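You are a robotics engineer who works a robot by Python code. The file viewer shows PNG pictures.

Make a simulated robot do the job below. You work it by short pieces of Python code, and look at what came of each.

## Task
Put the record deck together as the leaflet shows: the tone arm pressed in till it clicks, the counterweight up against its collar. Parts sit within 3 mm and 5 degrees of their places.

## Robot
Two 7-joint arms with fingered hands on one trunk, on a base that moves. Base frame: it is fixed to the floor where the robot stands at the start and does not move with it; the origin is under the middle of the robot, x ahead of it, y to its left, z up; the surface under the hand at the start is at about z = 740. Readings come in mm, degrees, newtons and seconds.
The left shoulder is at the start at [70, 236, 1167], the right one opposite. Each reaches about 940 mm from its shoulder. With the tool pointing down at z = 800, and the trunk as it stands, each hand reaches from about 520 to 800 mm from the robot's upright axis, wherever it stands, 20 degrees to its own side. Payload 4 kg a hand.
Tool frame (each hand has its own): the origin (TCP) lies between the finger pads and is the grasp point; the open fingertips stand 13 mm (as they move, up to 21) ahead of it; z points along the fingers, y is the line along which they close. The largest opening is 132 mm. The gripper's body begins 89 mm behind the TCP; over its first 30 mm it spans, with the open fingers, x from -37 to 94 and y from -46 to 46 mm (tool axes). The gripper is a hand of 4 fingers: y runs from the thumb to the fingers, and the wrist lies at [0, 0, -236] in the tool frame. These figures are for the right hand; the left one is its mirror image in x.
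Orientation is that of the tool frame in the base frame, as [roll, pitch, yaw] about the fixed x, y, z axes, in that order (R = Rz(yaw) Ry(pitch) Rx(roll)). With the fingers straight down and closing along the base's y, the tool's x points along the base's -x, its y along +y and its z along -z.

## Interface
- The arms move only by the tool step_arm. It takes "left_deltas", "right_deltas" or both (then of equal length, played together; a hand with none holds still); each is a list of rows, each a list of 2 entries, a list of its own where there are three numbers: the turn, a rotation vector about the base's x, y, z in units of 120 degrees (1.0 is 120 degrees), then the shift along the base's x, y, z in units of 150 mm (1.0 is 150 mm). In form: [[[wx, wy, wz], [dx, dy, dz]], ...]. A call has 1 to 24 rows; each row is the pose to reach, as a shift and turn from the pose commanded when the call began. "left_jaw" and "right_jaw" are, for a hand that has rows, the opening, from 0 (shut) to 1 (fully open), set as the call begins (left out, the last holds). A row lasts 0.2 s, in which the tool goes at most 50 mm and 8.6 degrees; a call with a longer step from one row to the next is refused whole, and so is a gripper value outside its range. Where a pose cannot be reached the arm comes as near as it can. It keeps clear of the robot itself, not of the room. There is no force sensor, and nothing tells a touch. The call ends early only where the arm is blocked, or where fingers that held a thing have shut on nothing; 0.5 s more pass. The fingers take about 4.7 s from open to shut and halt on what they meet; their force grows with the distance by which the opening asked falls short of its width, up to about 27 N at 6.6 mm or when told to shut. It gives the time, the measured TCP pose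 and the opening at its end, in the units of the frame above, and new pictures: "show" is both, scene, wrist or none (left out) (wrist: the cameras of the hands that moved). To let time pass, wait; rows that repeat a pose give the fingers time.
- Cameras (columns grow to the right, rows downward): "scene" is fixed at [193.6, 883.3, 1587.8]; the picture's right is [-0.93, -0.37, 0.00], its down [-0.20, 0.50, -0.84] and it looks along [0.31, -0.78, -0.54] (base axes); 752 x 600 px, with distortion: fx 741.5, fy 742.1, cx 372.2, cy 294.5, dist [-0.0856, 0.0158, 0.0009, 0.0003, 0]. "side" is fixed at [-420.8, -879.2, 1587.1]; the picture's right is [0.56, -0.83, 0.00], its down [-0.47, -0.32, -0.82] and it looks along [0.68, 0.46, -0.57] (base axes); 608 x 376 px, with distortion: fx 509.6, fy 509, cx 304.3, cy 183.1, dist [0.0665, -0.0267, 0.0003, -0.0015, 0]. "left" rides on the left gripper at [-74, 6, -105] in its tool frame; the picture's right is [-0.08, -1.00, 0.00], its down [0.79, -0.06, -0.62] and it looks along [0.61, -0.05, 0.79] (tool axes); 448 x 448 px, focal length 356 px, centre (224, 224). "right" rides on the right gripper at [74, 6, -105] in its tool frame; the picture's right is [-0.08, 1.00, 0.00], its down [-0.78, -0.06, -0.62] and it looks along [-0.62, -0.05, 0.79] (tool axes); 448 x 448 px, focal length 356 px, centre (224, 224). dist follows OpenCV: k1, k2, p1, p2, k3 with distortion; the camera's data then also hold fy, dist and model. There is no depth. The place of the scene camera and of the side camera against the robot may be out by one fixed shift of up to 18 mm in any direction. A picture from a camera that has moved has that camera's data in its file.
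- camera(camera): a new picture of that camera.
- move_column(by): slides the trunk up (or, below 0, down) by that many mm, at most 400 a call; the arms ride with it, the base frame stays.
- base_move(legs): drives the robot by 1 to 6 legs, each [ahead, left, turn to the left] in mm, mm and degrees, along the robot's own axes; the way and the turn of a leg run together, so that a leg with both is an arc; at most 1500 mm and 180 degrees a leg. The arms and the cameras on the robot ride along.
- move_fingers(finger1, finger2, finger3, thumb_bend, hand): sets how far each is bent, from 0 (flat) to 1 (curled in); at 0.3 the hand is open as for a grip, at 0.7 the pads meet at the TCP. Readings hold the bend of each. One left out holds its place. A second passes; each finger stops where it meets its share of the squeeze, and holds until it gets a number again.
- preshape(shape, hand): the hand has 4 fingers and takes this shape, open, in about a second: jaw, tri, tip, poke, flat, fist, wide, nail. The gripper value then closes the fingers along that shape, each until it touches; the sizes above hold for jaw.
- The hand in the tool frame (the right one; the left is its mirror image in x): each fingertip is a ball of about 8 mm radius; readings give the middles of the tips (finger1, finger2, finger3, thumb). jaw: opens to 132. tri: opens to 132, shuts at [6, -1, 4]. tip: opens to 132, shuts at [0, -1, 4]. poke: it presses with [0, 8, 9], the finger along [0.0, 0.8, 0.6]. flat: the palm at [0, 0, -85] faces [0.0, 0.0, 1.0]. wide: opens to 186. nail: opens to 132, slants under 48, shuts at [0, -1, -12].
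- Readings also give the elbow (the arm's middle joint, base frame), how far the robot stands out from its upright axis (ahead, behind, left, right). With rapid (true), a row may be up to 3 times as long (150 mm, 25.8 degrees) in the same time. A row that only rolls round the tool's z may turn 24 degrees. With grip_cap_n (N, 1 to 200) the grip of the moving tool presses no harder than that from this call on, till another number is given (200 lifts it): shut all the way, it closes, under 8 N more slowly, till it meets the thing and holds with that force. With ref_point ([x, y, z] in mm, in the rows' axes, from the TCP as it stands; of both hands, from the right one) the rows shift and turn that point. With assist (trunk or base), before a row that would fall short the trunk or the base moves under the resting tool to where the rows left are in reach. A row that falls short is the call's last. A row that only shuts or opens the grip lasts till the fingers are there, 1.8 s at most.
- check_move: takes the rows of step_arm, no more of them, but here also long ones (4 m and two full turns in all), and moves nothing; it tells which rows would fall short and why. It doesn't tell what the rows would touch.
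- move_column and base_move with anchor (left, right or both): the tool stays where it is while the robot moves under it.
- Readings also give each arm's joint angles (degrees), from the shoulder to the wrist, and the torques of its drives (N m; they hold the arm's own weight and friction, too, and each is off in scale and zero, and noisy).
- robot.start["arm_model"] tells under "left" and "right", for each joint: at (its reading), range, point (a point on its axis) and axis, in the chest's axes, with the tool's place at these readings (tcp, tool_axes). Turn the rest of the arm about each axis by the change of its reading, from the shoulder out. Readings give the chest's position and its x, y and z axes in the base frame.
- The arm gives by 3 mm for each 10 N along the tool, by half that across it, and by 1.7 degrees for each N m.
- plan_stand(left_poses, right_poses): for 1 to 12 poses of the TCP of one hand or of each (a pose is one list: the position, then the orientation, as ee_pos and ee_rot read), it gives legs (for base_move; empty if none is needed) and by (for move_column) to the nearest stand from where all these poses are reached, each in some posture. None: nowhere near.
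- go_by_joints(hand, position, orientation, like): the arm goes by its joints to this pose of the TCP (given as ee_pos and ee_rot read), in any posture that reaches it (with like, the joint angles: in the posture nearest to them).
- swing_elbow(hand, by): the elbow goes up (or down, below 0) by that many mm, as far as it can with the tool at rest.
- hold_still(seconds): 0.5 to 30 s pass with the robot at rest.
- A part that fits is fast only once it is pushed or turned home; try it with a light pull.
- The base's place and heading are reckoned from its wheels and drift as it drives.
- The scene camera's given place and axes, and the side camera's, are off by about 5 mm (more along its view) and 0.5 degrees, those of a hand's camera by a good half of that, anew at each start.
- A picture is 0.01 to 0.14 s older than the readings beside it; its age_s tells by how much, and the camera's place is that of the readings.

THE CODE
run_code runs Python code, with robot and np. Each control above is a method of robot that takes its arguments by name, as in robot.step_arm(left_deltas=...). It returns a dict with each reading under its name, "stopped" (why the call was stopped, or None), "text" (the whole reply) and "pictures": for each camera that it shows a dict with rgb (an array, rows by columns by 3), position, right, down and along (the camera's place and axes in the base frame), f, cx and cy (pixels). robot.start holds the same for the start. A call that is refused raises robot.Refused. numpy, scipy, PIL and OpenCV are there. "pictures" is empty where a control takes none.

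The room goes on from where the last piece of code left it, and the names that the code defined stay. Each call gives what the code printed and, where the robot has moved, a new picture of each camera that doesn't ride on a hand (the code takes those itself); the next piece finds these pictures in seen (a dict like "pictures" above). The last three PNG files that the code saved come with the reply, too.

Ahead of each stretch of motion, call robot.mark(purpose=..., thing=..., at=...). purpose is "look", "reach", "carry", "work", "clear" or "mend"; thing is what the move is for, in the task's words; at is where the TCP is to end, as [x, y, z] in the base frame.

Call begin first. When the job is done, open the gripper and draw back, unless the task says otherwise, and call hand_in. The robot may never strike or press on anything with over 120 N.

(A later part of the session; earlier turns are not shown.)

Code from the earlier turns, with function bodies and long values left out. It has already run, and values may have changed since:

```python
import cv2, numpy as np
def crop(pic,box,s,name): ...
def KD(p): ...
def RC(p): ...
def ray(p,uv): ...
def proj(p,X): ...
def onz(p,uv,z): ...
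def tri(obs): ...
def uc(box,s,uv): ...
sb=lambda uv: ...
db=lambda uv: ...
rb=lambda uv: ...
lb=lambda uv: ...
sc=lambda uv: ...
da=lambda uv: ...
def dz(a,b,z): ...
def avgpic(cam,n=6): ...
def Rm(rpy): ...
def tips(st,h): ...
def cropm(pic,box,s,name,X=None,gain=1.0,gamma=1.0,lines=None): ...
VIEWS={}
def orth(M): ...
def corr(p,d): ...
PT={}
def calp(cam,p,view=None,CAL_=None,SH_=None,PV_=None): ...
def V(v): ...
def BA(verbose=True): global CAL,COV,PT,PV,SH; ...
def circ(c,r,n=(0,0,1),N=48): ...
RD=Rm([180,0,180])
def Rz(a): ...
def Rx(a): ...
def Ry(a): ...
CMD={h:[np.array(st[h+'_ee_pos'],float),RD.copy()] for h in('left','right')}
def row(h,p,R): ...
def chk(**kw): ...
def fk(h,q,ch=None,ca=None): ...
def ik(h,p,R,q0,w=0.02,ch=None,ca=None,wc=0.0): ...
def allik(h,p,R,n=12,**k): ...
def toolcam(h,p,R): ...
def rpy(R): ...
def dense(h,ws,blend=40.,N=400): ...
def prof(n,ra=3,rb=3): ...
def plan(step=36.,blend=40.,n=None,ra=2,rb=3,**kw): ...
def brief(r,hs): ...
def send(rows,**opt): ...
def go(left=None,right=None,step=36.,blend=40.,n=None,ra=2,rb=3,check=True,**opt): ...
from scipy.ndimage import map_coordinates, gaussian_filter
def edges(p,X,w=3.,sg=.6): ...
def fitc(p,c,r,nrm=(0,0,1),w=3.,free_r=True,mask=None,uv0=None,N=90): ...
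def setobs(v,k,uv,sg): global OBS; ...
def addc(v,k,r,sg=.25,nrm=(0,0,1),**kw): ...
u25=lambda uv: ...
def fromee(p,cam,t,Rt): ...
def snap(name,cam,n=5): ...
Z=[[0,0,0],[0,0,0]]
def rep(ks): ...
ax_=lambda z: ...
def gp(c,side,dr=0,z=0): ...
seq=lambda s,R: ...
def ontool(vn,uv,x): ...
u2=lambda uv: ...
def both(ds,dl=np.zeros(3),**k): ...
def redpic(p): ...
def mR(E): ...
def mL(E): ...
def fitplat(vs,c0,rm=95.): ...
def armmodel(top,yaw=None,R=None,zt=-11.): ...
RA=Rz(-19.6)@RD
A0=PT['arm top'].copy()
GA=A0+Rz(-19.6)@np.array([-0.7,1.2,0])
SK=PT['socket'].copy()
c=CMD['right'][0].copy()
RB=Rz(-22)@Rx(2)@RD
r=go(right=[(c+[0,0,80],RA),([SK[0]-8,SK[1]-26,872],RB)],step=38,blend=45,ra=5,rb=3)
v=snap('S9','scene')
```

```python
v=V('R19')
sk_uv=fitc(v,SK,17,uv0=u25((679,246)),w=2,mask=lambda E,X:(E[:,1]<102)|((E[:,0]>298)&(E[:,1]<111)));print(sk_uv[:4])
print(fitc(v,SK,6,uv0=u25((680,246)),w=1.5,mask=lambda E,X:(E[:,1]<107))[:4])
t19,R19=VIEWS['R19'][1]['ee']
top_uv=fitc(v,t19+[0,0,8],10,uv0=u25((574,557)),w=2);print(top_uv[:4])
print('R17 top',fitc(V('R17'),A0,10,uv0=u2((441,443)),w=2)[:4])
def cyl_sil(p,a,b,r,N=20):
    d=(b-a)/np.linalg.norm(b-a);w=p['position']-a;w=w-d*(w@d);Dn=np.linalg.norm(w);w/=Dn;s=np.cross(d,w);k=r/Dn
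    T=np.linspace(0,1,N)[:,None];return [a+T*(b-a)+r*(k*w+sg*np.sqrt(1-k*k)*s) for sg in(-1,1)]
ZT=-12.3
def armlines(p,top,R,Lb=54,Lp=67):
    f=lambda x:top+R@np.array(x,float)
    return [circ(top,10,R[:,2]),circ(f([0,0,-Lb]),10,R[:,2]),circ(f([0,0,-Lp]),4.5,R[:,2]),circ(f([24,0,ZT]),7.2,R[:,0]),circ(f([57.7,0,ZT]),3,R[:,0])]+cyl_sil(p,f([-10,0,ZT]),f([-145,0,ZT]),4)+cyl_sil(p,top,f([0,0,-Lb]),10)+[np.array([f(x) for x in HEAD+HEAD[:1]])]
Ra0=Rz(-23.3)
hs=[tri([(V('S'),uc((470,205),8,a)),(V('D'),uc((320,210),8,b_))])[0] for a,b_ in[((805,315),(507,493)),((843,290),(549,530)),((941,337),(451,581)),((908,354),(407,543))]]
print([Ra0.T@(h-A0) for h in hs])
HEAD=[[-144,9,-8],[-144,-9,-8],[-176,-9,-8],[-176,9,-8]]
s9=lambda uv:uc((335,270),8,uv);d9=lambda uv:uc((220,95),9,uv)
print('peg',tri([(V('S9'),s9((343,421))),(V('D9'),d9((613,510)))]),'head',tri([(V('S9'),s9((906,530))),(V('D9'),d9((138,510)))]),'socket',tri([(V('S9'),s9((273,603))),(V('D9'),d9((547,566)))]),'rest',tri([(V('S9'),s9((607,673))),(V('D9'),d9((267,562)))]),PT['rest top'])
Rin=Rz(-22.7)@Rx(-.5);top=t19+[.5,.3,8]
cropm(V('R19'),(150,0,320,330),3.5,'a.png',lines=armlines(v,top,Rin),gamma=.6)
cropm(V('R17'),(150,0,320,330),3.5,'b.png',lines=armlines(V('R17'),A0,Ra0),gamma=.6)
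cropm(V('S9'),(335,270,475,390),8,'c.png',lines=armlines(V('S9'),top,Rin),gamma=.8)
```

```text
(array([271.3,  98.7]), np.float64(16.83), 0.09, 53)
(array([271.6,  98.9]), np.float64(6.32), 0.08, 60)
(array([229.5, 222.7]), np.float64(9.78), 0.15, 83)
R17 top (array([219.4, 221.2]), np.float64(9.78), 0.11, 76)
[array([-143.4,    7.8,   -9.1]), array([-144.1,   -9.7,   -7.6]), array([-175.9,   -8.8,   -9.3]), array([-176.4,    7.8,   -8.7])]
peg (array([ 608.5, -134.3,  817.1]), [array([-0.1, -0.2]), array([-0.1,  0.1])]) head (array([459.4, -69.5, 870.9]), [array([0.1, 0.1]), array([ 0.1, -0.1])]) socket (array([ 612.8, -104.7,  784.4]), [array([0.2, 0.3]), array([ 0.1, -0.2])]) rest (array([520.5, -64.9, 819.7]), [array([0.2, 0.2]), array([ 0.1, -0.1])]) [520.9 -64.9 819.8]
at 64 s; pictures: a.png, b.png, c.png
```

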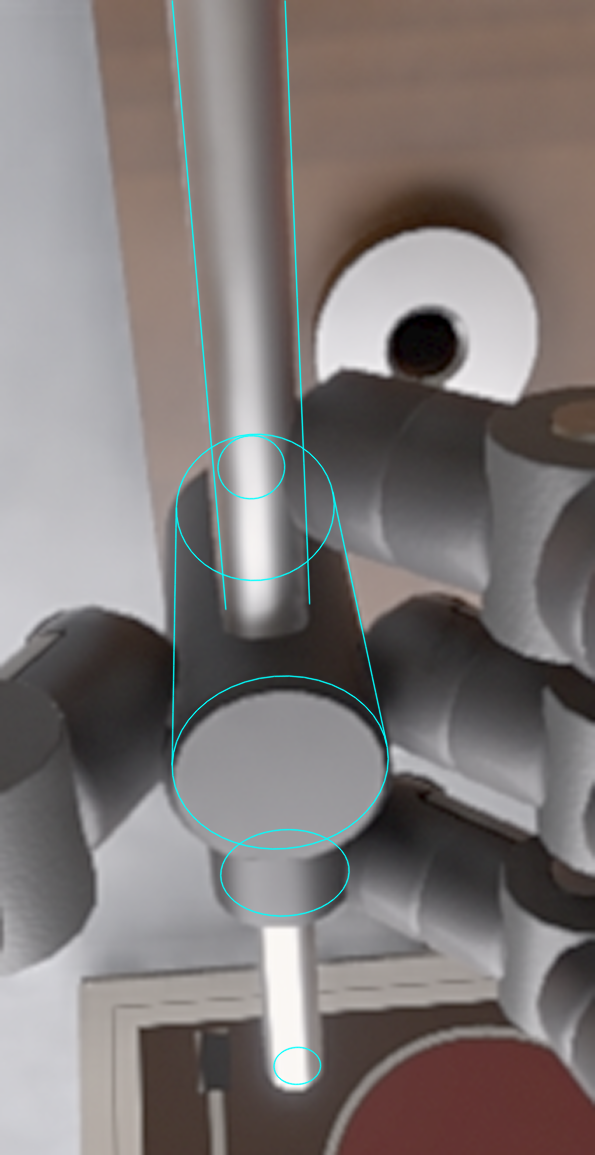

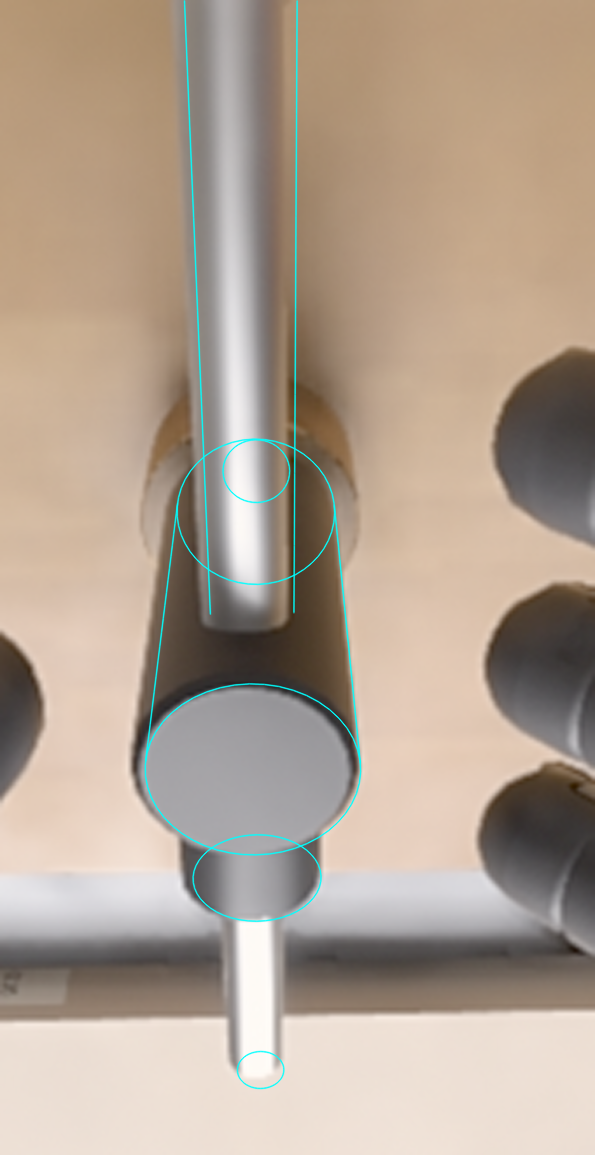

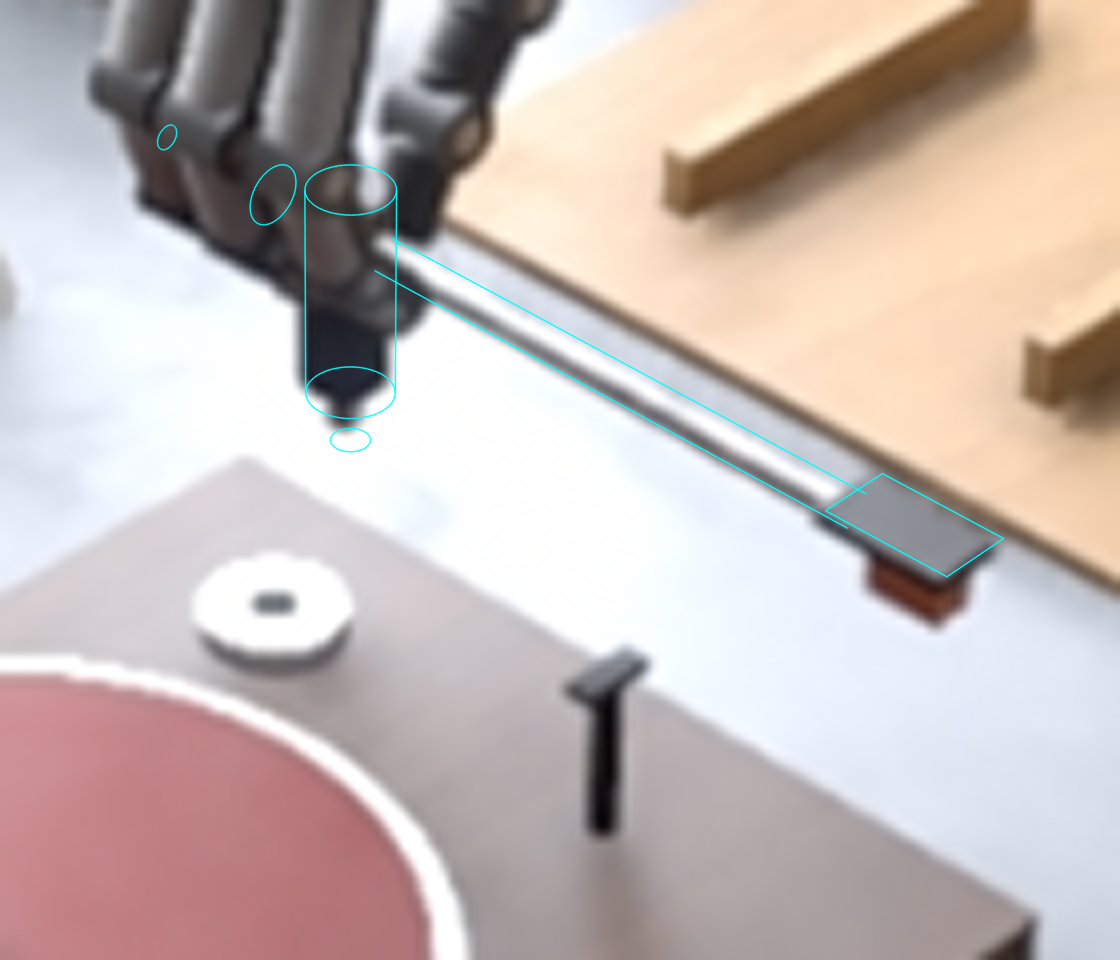

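```python
def rowedge(p,y,x0,w=4):
    im=gaussian_filter(np.sqrt(p['rgb'].astype(np.float32)),(1,.6,0));g=np.linalg.norm(im[y,2:]-im[y,:-2],axis=1);x0=int(round(x0))
    i=x0-w-1+np.argmax(g[x0-w-1:x0+w]);a,b_,c=g[i-1:i+2];return i+1+.5*(a-c)/(a-2*b_+c)
for vn,lst in{'R19':[(5,199),(5,230),(80,205),(80,233),(170,213),(170,237),(155,197),(170,197),(175,251),(198,257),(250,211),(250,248),(285,225),(285,241)],
 'R17':[(5,201),(5,233),(80,203),(80,232),(170,207),(170,232),(160,195),(190,190),(160,246),(190,250),(250,201),(250,241),(285,214),(285,231)]}.items():
    print(vn,[(y,round(rowedge(V(vn),y,x,3),1)) for y,x in lst])
pe=[onz(V('R19'),(rowedge(V('R19'),y,176.5+y*.128,4),y),775.5) for y in range(4,140,8)];pe=np.array(pe);print('plinth edge',np.degrees(np.arctan(np.polyfit(pe[:,0],pe[:,1],1)[0])))
for a,b_ in[('pl FR','pl BR'),('pl FL','pl BL'),('rest foot','socket'),('rest top','socket')]:
    d=PT[b_]-PT[a];print(a,b_,np.degrees(np.arctan2(d[1],d[0])))
```

```text
R19 [(5, np.float64(197.2)), (5, np.float64(229.3)), (80, np.float64(206.1)), (80, np.float64(232.6)), (170, np.float64(212.2)), (170, np.float64(237.1)), (155, np.float64(196.8)), (170, np.float64(196.5)), (175, np.float64(251.8)), (198, np.float64(261.8)), (250, np.float64(210.1)), (250, np.float64(248.3)), (285, np.float64(226.1)), (285, np.float64(276.9))]
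R17 [(5, np.float64(198.4)), (5, np.float64(230.1)), (80, np.float64(203.5)), (80, np.float64(228.9)), (170, np.float64(206.7)), (170, np.float64(231.9)), (160, np.float64(194.9)), (190, np.float64(190.8)), (160, np.float64(246.2)), (190, np.float64(249.1)), (250, np.float64(201.8)), (250, np.float64(240.5)), (285, np.float64(217.4)), (285, np.float64(227.8))]
plinth edge -22.83391611636314
pl FR pl BR -22.576841588496386
pl FL pl BL -22.697374120519164
rest foot socket -23.381335401872967
rest top socket -23.6639185078316
at 64 s; pictures: none, as the robot has not moved
```

```python
top=onz(V('R19'),top_uv[0],t19[2]+8.0);tipw=top+Rz(-22.8)@[1.0,-1.4,-65];print(top,tipw,onz(V('R19'),sk_uv[0],784))
TOPT=R19.T@(top-t19);TIPT=R19.T@(tipw-t19)
RC_=Rz(-22.85)@Ry(.7)@Rx(1.25)@Rz(22.8)@CMD['right'][1]
SK=np.array([612.6,-105.0,784.0])
p_=SK+[0,0,3.5]-RC_@TIPT;print(p_)
r=go(right=[(p_+[0,0,18],RC_),(p_,RC_)],step=12,blend=14,ra=1,rb=4)
def pegcheck(i):
    t,R=np.array(r['right_ee_pos']),Rm(r['right_ee_rot']);tp=t+R@TIPT;print('tip by readings',tp,'top',t+R@TOPT)
    v=snap('R%d'%i,'right');cropm(v,(150,60,320,260),5,'a.png',lines=[circ(SK,17),circ(tp,5)],gamma=.7)
    s0=np.array([612.8,-104.7,784.4]);ax=[np.array([s0,s0+[0,0,40]])]
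    v=snap('S%d'%i,'scene');cropm(v,(345,305,395,360),16,'b.png',lines=ax+cyl_sil(v,s0+[0,0,10],s0+[0,0,40],10.4),gamma=.8)
    v=snap('D%d'%i,'side');cropm(v,(260,130,300,170),20,'c.png',lines=ax+cyl_sil(v,s0+[0,0,10],s0+[0,0,40],10.4),gamma=.7)
pegcheck(20)
```

```text
[ 607.1 -131.6  881.3] [ 607.4 -133.2  816.3] [ 612.5 -104.1  784. ]
[ 610.4 -104.1  844.5]
t 65.2 stopped None
right pos [611.9, -104.8, 845.3] err [ 1.5 -0.7  0.8] rot [176.9, -0.8, 157.9] rerr [-0.1  0.2 -0. ] w 13.2 
  q [103.5, 17.8, -115.7, 78.5, -68.0, 17.5, 83.7] tau [23.41, 0.72, 7.95, -2.75, 0.24, -0.13, 0.07] 
  tips [[22.6, 9.9, 5.5], [-0.2, 16.1, 5.3], [-23.8, 12.6, 4.6], [0.1, -17.8, 3.6]] [0.69, 0.65, 0.67, 0.66]
["right joints allow a turn about the tool's z of: [90.0, -270.0]"]
tip by readings [ 614.  -105.8  788.3] top [ 613.9 -105.4  853.3]
at 65 s; pictures: scene, side, a.png, b.png, c.png
```

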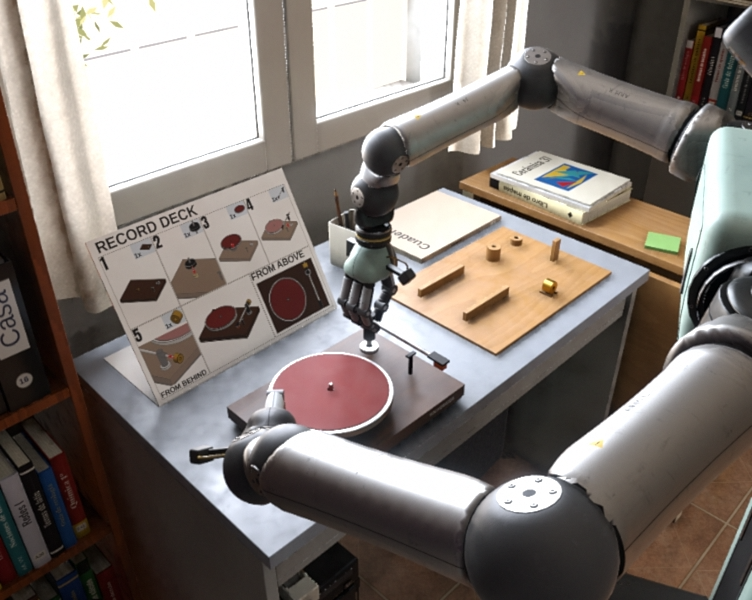

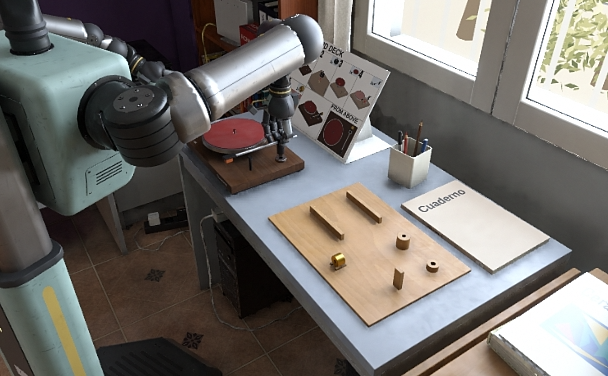

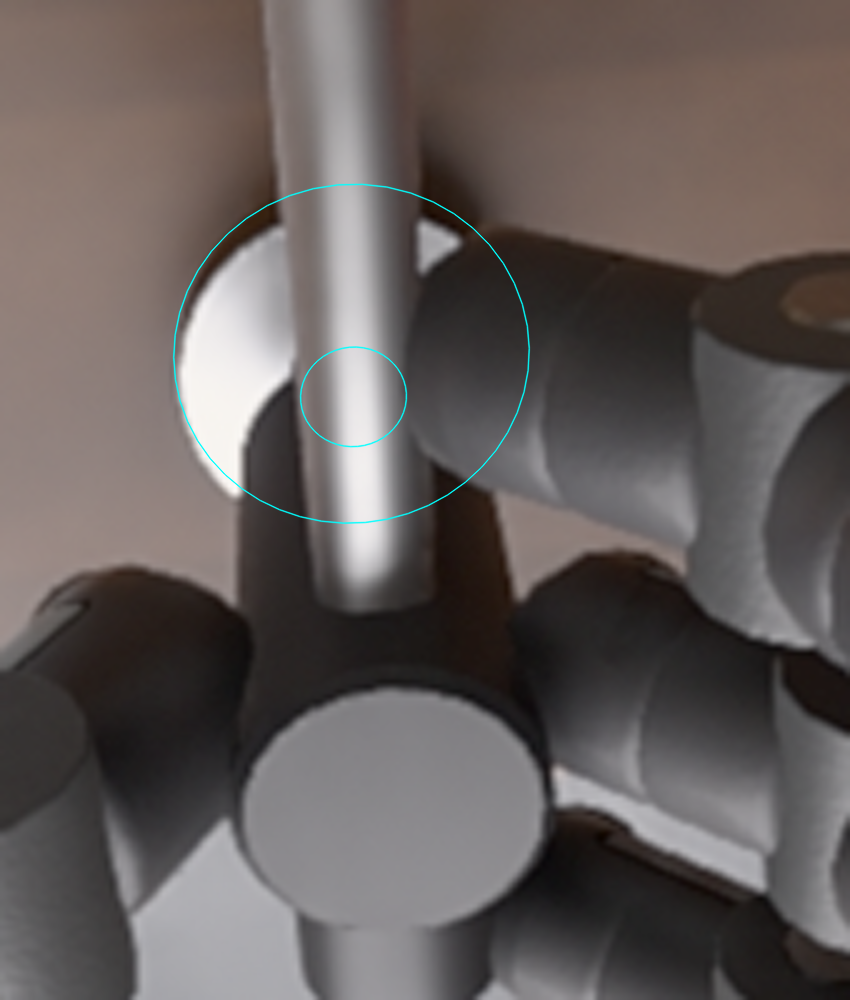

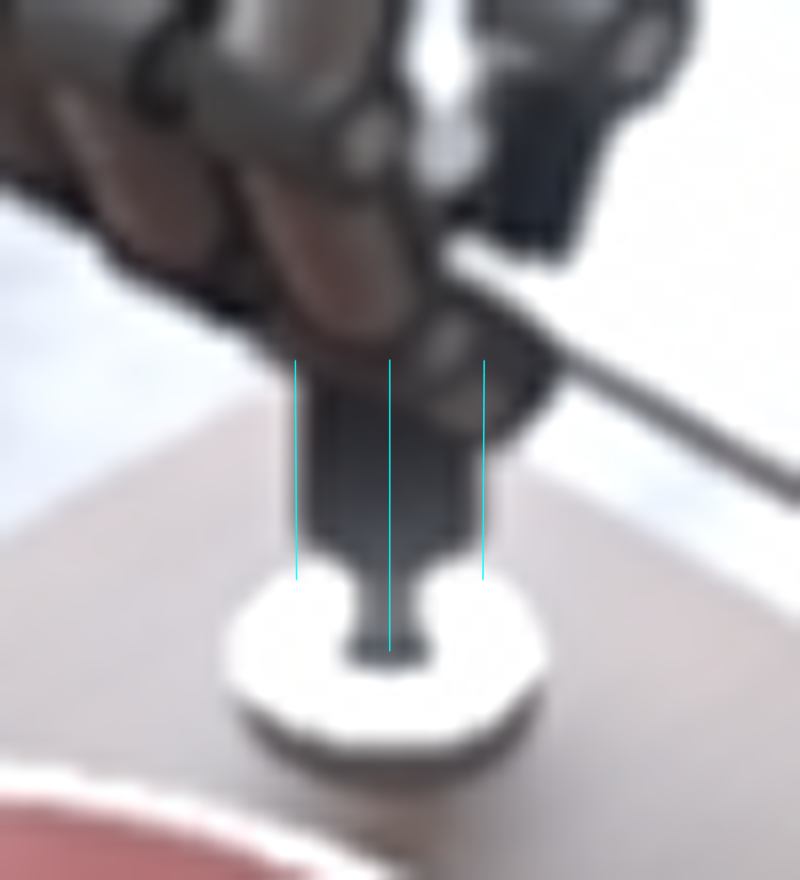

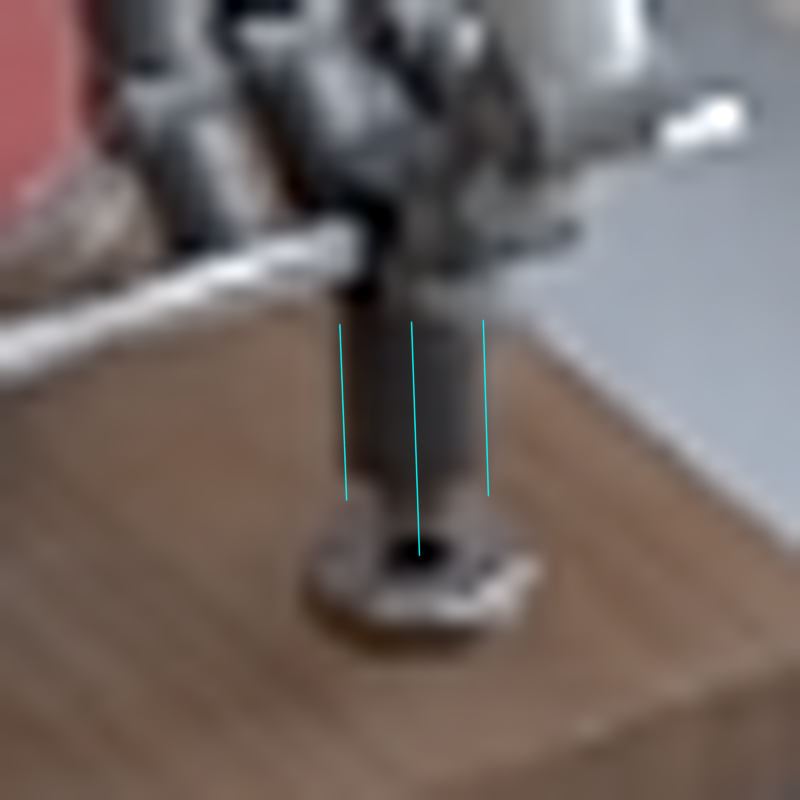

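```python
def force(r,r0,h='right'):
    q=np.array(r[h+'_joint angles']);J=np.array([(fk(h,q+np.eye(7)[i]*.1)[0]-fk(h,q)[0])/np.radians(.1)/1000 for i in range(7)])
    W=1/np.array([1,1,.5,.7,.2,.2,.1]);d=np.array(r[h+'_joint torques'])-np.array(r0[h+'_joint torques'])
    return np.linalg.lstsq(J*W[:,None],d*W,rcond=None)[0]
def inhand():
    p=snap('Rt','right');return fitc(p,VIEWS['Rt'][1]['ee'][0]+[0,0,8],10,uv0=(229.3,223),w=3)[:3]
rfree=r;print(inhand())
c=CMD['right'][0]+[0.1,-0.3,0]
r=go(right=[([c[0],c[1],829.5],RC_)],step=3.5,ra=1,rb=1)
print('force on the part',force(r,rfree),inhand());pegcheck(21)
```

```text
(array([228.2, 223.1]), np.float64(9.82), 0.11)
t 66.7 stopped None
right pos [611.3, -104.5, 829.7] err [ 0.8 -0.1  0.2] rot [176.9, -0.7, 157.8] rerr [-0.1  0.1 -0.1] w 13.1 
  q [101.9, 17.8, -116.0, 78.3, -67.0, 16.3, 83.7] tau [22.46, -0.19, 7.49, -2.31, 0.14, -0.1, 0.16] 
  tips [[22.6, 9.9, 5.5], [-0.2, 16.1, 5.3], [-23.8, 12.6, 4.6], [0.1, -17.8, 3.6]] [0.69, 0.66, 0.67, 0.66]
["right joints allow a turn about the tool's z of: [90.0, -270.0]"]
force on the part [-0.4  0.1 -1.7] (array([226.9, 223.4]), np.float64(9.89), 0.18)
tip by readings [ 613.4 -105.5  772.7] top [ 613.3 -105.1  837.7]
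at 67 s; pictures: scene, side, a.png, b.png, c.png
```

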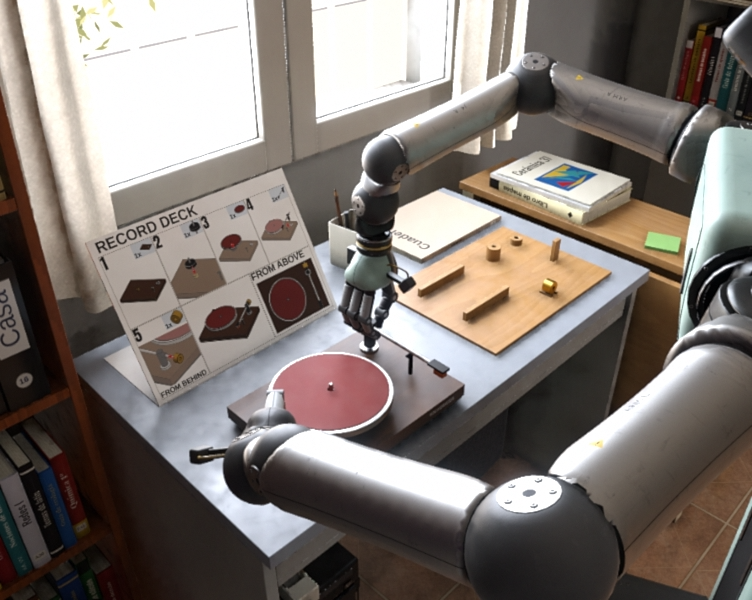

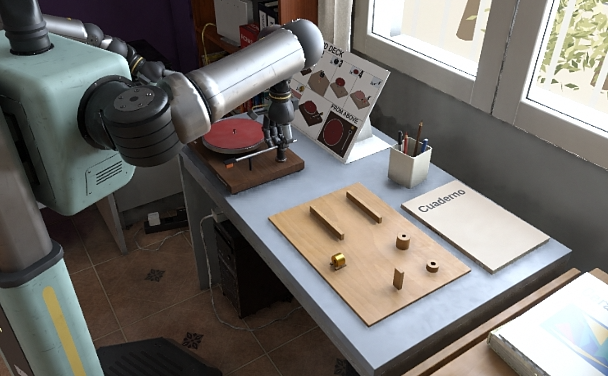

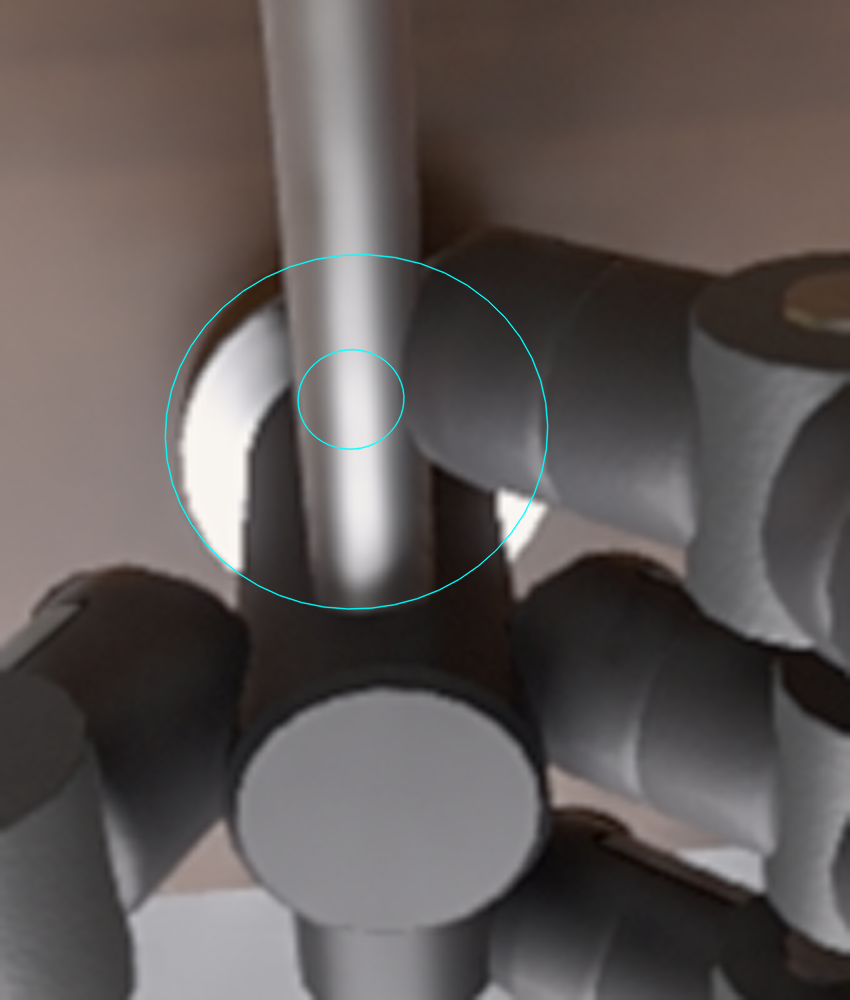

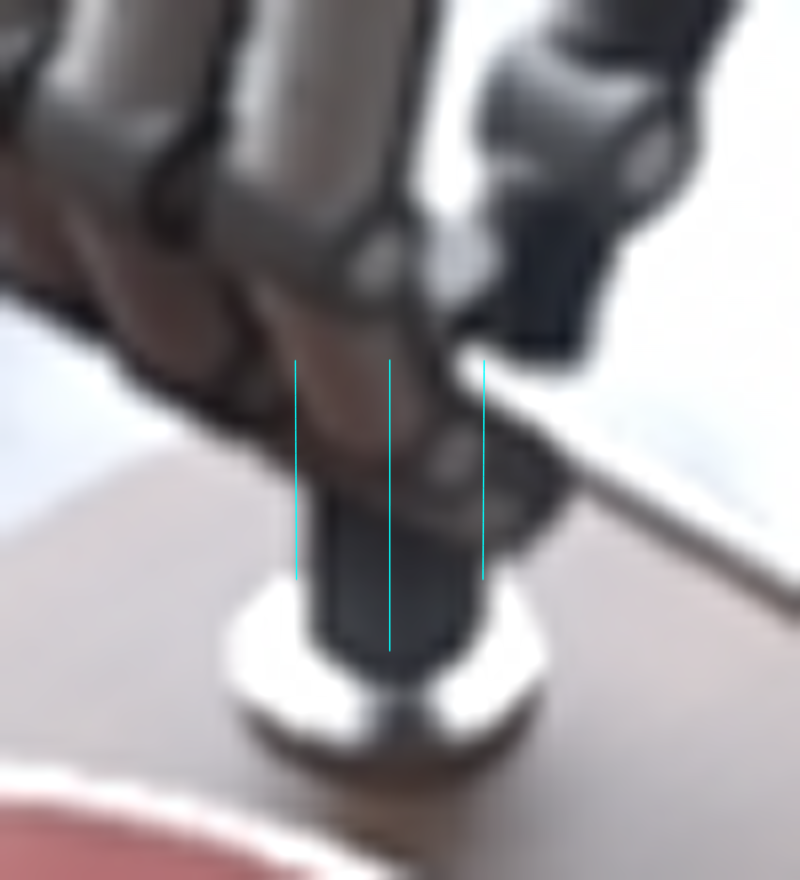

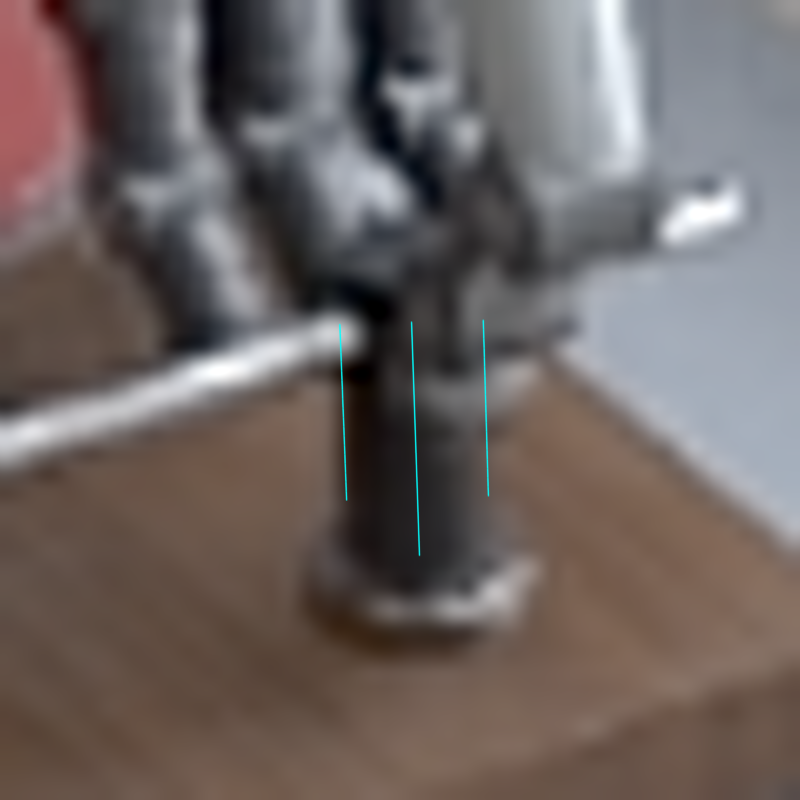

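```python
robot.mark(purpose='work',thing='tone arm',at=[c[0],c[1],827.5])
c=CMD['right'][0]+[0.4,0.1,0]
r=go(right=[([c[0],c[1],820],RC_)],step=2.5,ra=0,rb=1)
print('force on the part',force(r,rfree),inhand());pegcheck(22)
cropm(V('S22'),(345,305,460,385),9,'b.png')
cropm(V('D22'),(215,125,305,180),12,'c.png',gamma=.7)
```

```text
t 67.9 stopped None
right pos [610.1, -103.1, 827.3] err [-0.8  1.2  7.3] rot [176.8, -0.4, 157.8] rerr [-0.2 -0.2 -0.1] w 13.3 
  q [101.5, 17.5, -116.1, 77.5, -66.8, 16.2, 83.3] tau [14.78, -0.48, 3.97, -2.59, 0.62, -0.92, 0.01] 
  tips [[22.6, 9.9, 5.5], [-0.5, 15.1, 3.3], [-23.8, 12.6, 4.6], [0.1, -17.8, 3.6]] [0.69, 0.66, 0.67, 0.66]
["right joints allow a turn about the tool's z of: [90.0, -270.0]"]
force on the part [  3.7   0.8 -17.2] (array([227.2, 225. ]), np.float64(9.91), 0.16)
tip by readings [ 612.6 -104.1  770.3] top [ 612.  -103.7  835.3]
at 68 s; pictures: scene, side, a.png, b.png, c.png
```

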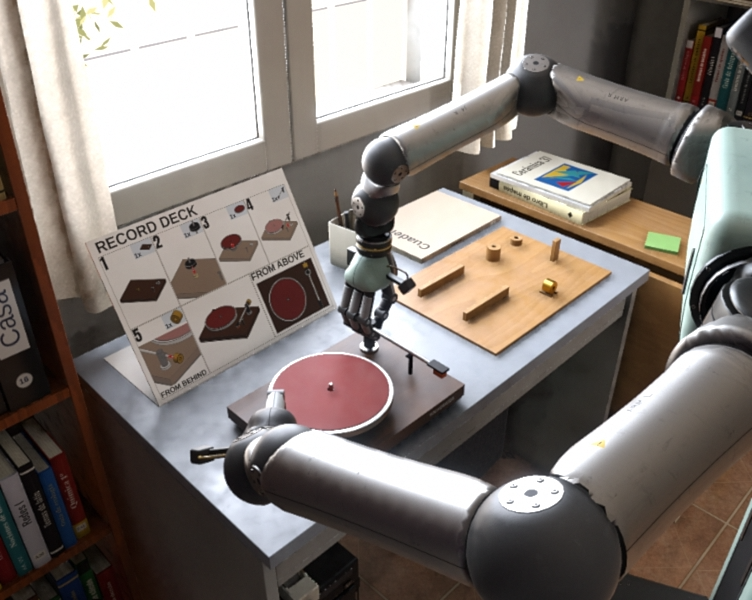

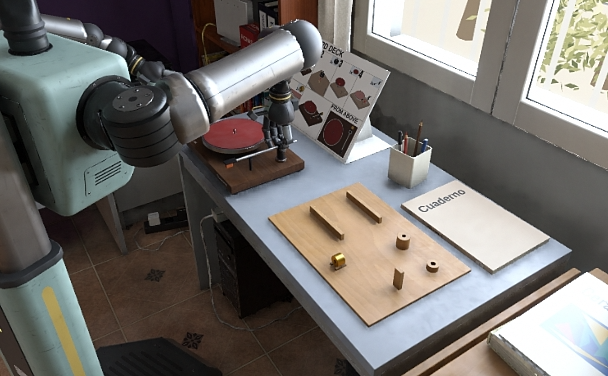

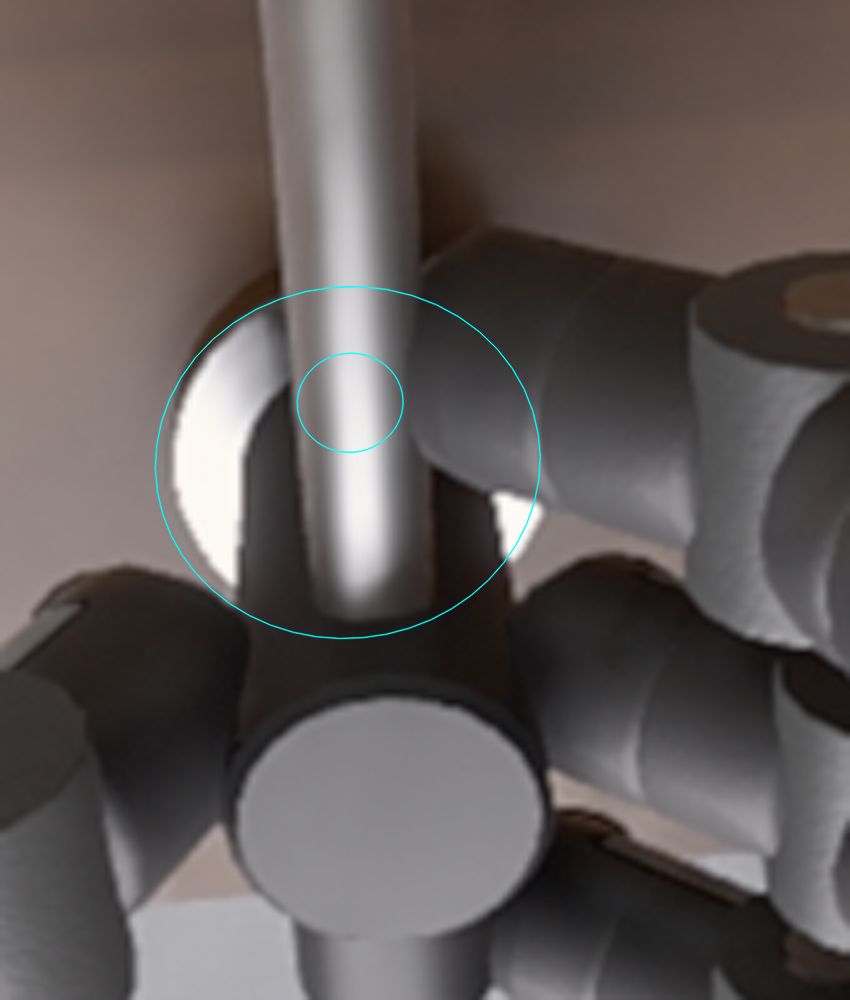

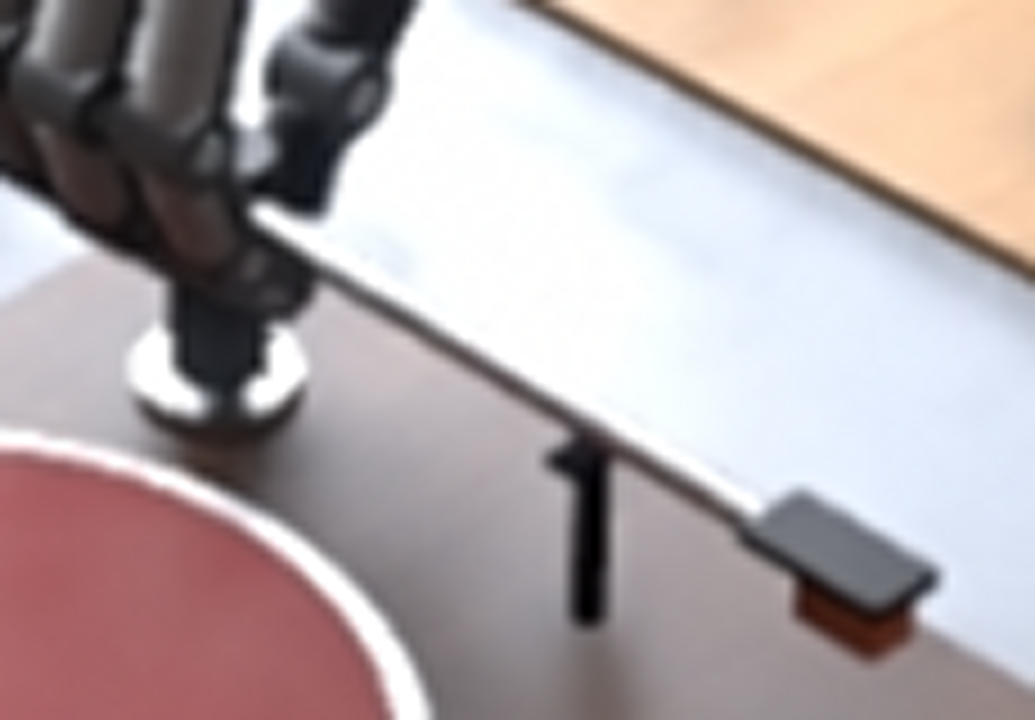

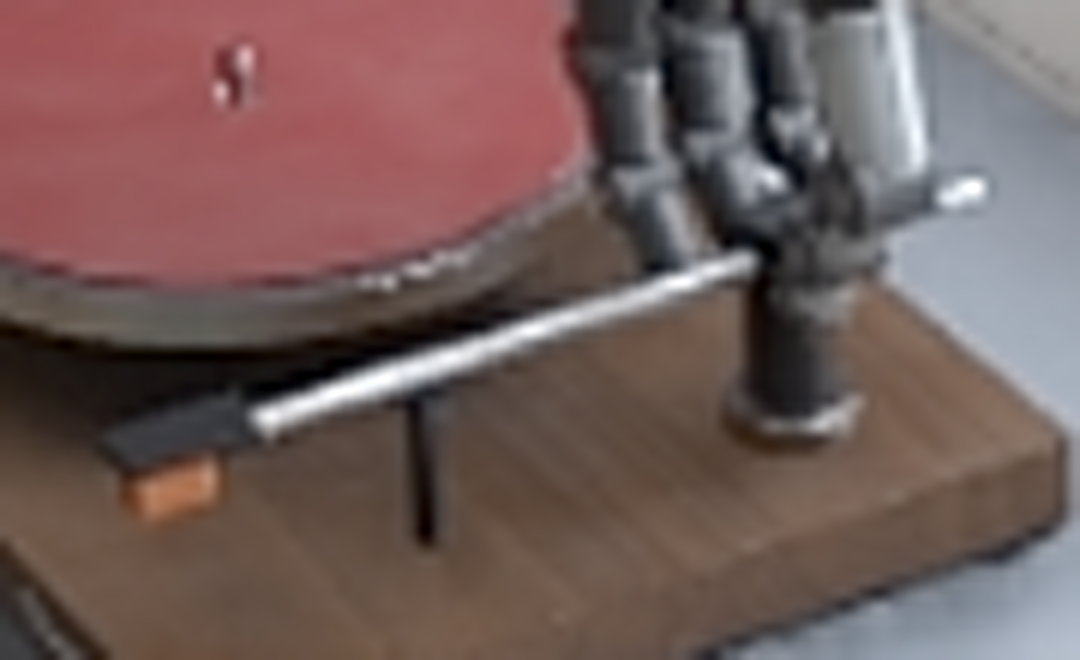

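```python
c=CMD['right'][0].copy()
r=go(right=[([c[0],c[1],831.0],RC_)],step=4,ra=0,rb=2)
print('force on the part',force(r,rfree),inhand());pegcheck(23)
def shift(a,b_,box):
    x0,y0,x1,y1=box;A=VIEWS[a][1]['rgb'][y0:y1,x0:x1].mean(2).astype(np.float32);B=VIEWS[b_][1]['rgb'].mean(2).astype(np.float32)
    W=np.float32([[1,0,x0],[0,1,y0]]);cc,W=cv2.findTransformECC(A,B,W,cv2.MOTION_TRANSLATION,(3,100,1e-5),None,1);return (W[:,2]-[x0,y0]).round(2).tolist(),round(cc,3)
for a in(21,23): print(a,'head',shift('S22','S%d'%a,(428,358,451,380)),'plinth',shift('S22','S%d'%a,(455,378,470,400)),'stub',shift('D22','D%d'%a,(292,137,301,145)),'rest',shift('S22','S%d'%a,(405,362,416,379)))
cropm(V('S23'),(345,305,460,385),9,'b.png')
cropm(V('D23'),(215,125,305,180),12,'c.png',gamma=.7)
```

```text
t 68.8 stopped None
right pos [611.6, -103.1, 827.1] err [ 0.7  1.2 -3.9] rot [176.9, -0.7, 157.9] rerr [-0.1  0.1 -0. ] w 13.0 
  q [101.7, 17.6, -115.8, 77.8, -67.3, 16.4, 83.4] tau [25.53, 1.47, 7.84, -3.12, -0.67, -0.01, 0.03] 
  tips [[22.6, 9.9, 5.5], [-0.1, 16.1, 5.7], [-23.8, 12.6, 4.6], [0.1, -17.8, 3.6]] [0.69, 0.65, 0.67, 0.66]
["right joints allow a turn about the tool's z of: [90.0, -270.0]"]
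force on the part [-1.9 -2.7  4.6] (array([228.6, 223.2]), np.float64(9.76), 0.1)
tip by readings [ 613.7 -104.1  770.1] top [ 613.6 -103.7  835.1]
21 head ([0.37, -0.25], 0.997) plinth ([-0.01, -0.01], 1.0) stub ([-0.14, -0.3], 0.953) rest ([-0.01, -0.02], 1.0)
23 head ([-0.37, -0.28], 0.997) plinth ([-0.0, -0.0], 1.0) stub ([-0.12, -0.09], 0.988) rest ([0.02, -0.03], 1.0)
at 69 s; pictures: scene, side, a.png, b.png, c.png
```

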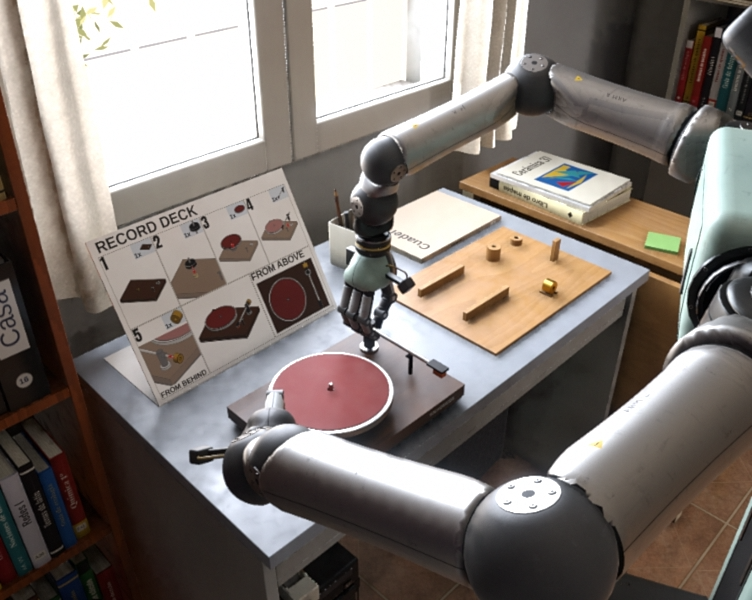

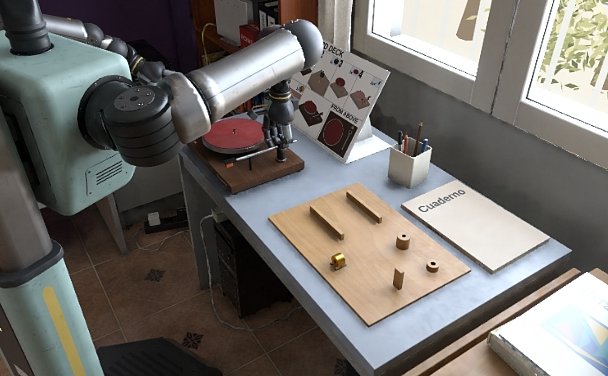

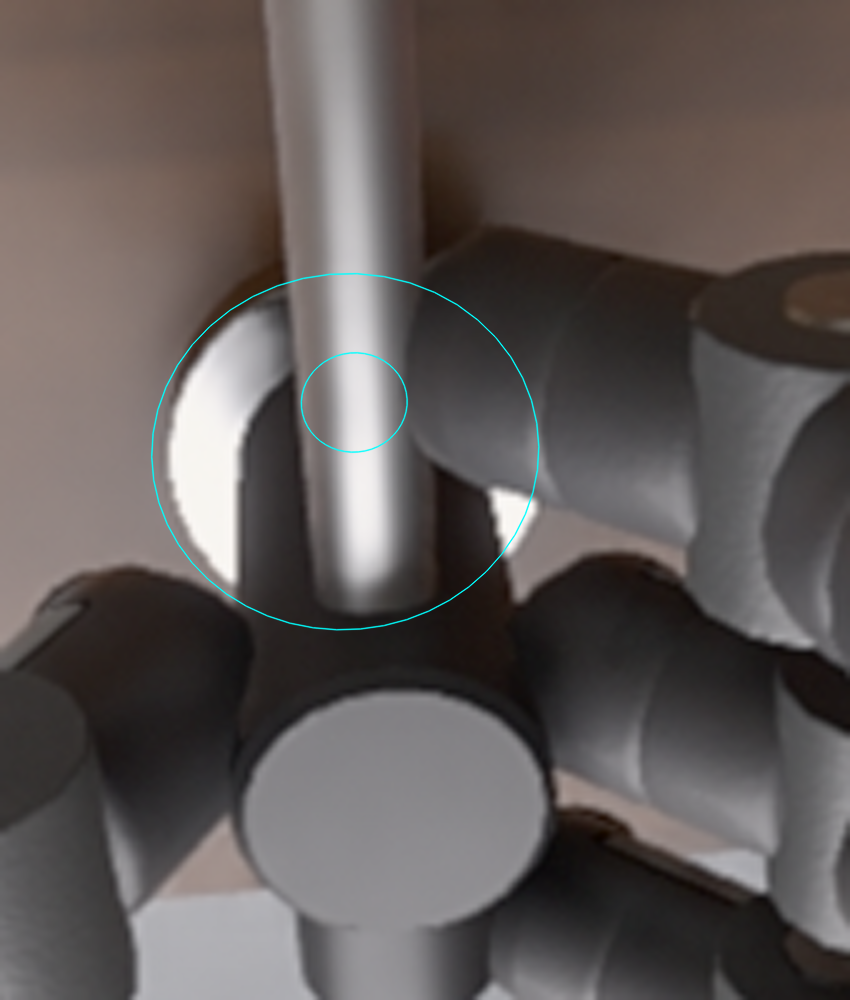

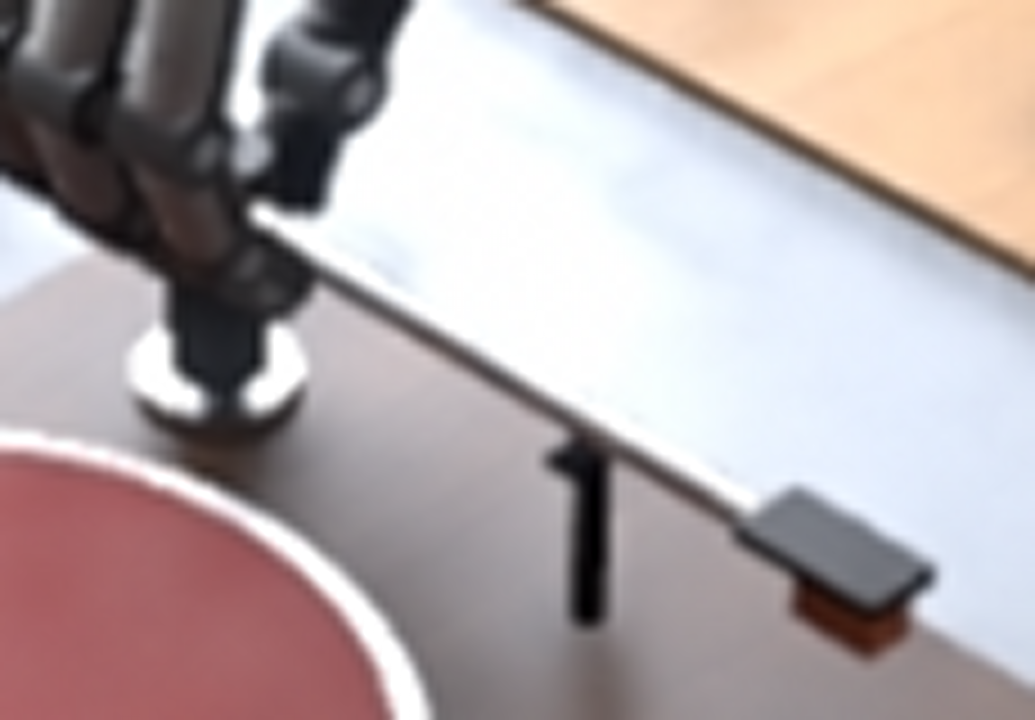

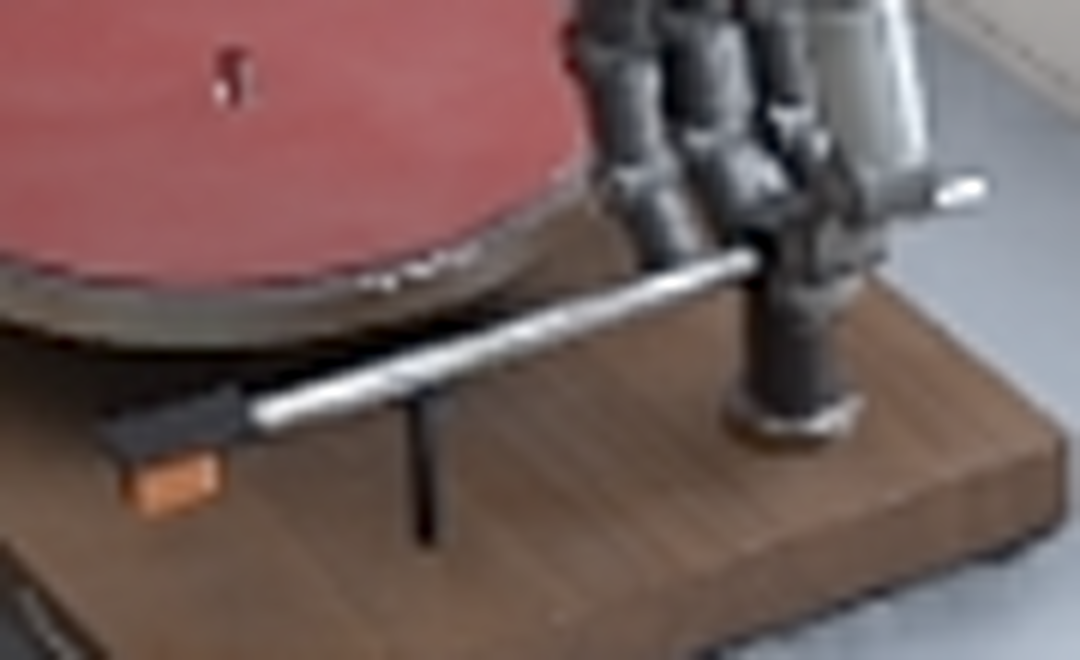

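```python
c=CMD['right'][0].copy()
robot.mark(purpose='clear',thing='tone arm',at=[c[0]-6,c[1]-14,880])
r=go(right=[([c[0],c[1],828.0],RC_)],n=4,ra=0,rb=3,right_jaw=40/132)
snap('R24','right')
```

```text
t 70.1 stopped None
right pos [611.6, -105.9, 828.0] err [ 0.7 -1.6  0. ] rot [176.8, -0.5, 157.9] rerr [-0.1 -0.1 -0. ] w 39.8 
  q [102.1, 17.5, -116.7, 77.9, -66.4, 16.8, 83.7] tau [23.49, -0.36, 8.1, -2.79, 0.24, -0.14, 0.03] 
  tips [[23.2, 26.3, 5.0], [-0.5, 30.1, 5.3], [-23.2, 27.4, 5.0], [0.1, -29.9, 2.7]] [0.59, 0.57, 0.58, 0.58]
["right joints allow a turn about the tool's z of: [90.0, -270.0]"]
at 70 s; pictures: scene, side
```

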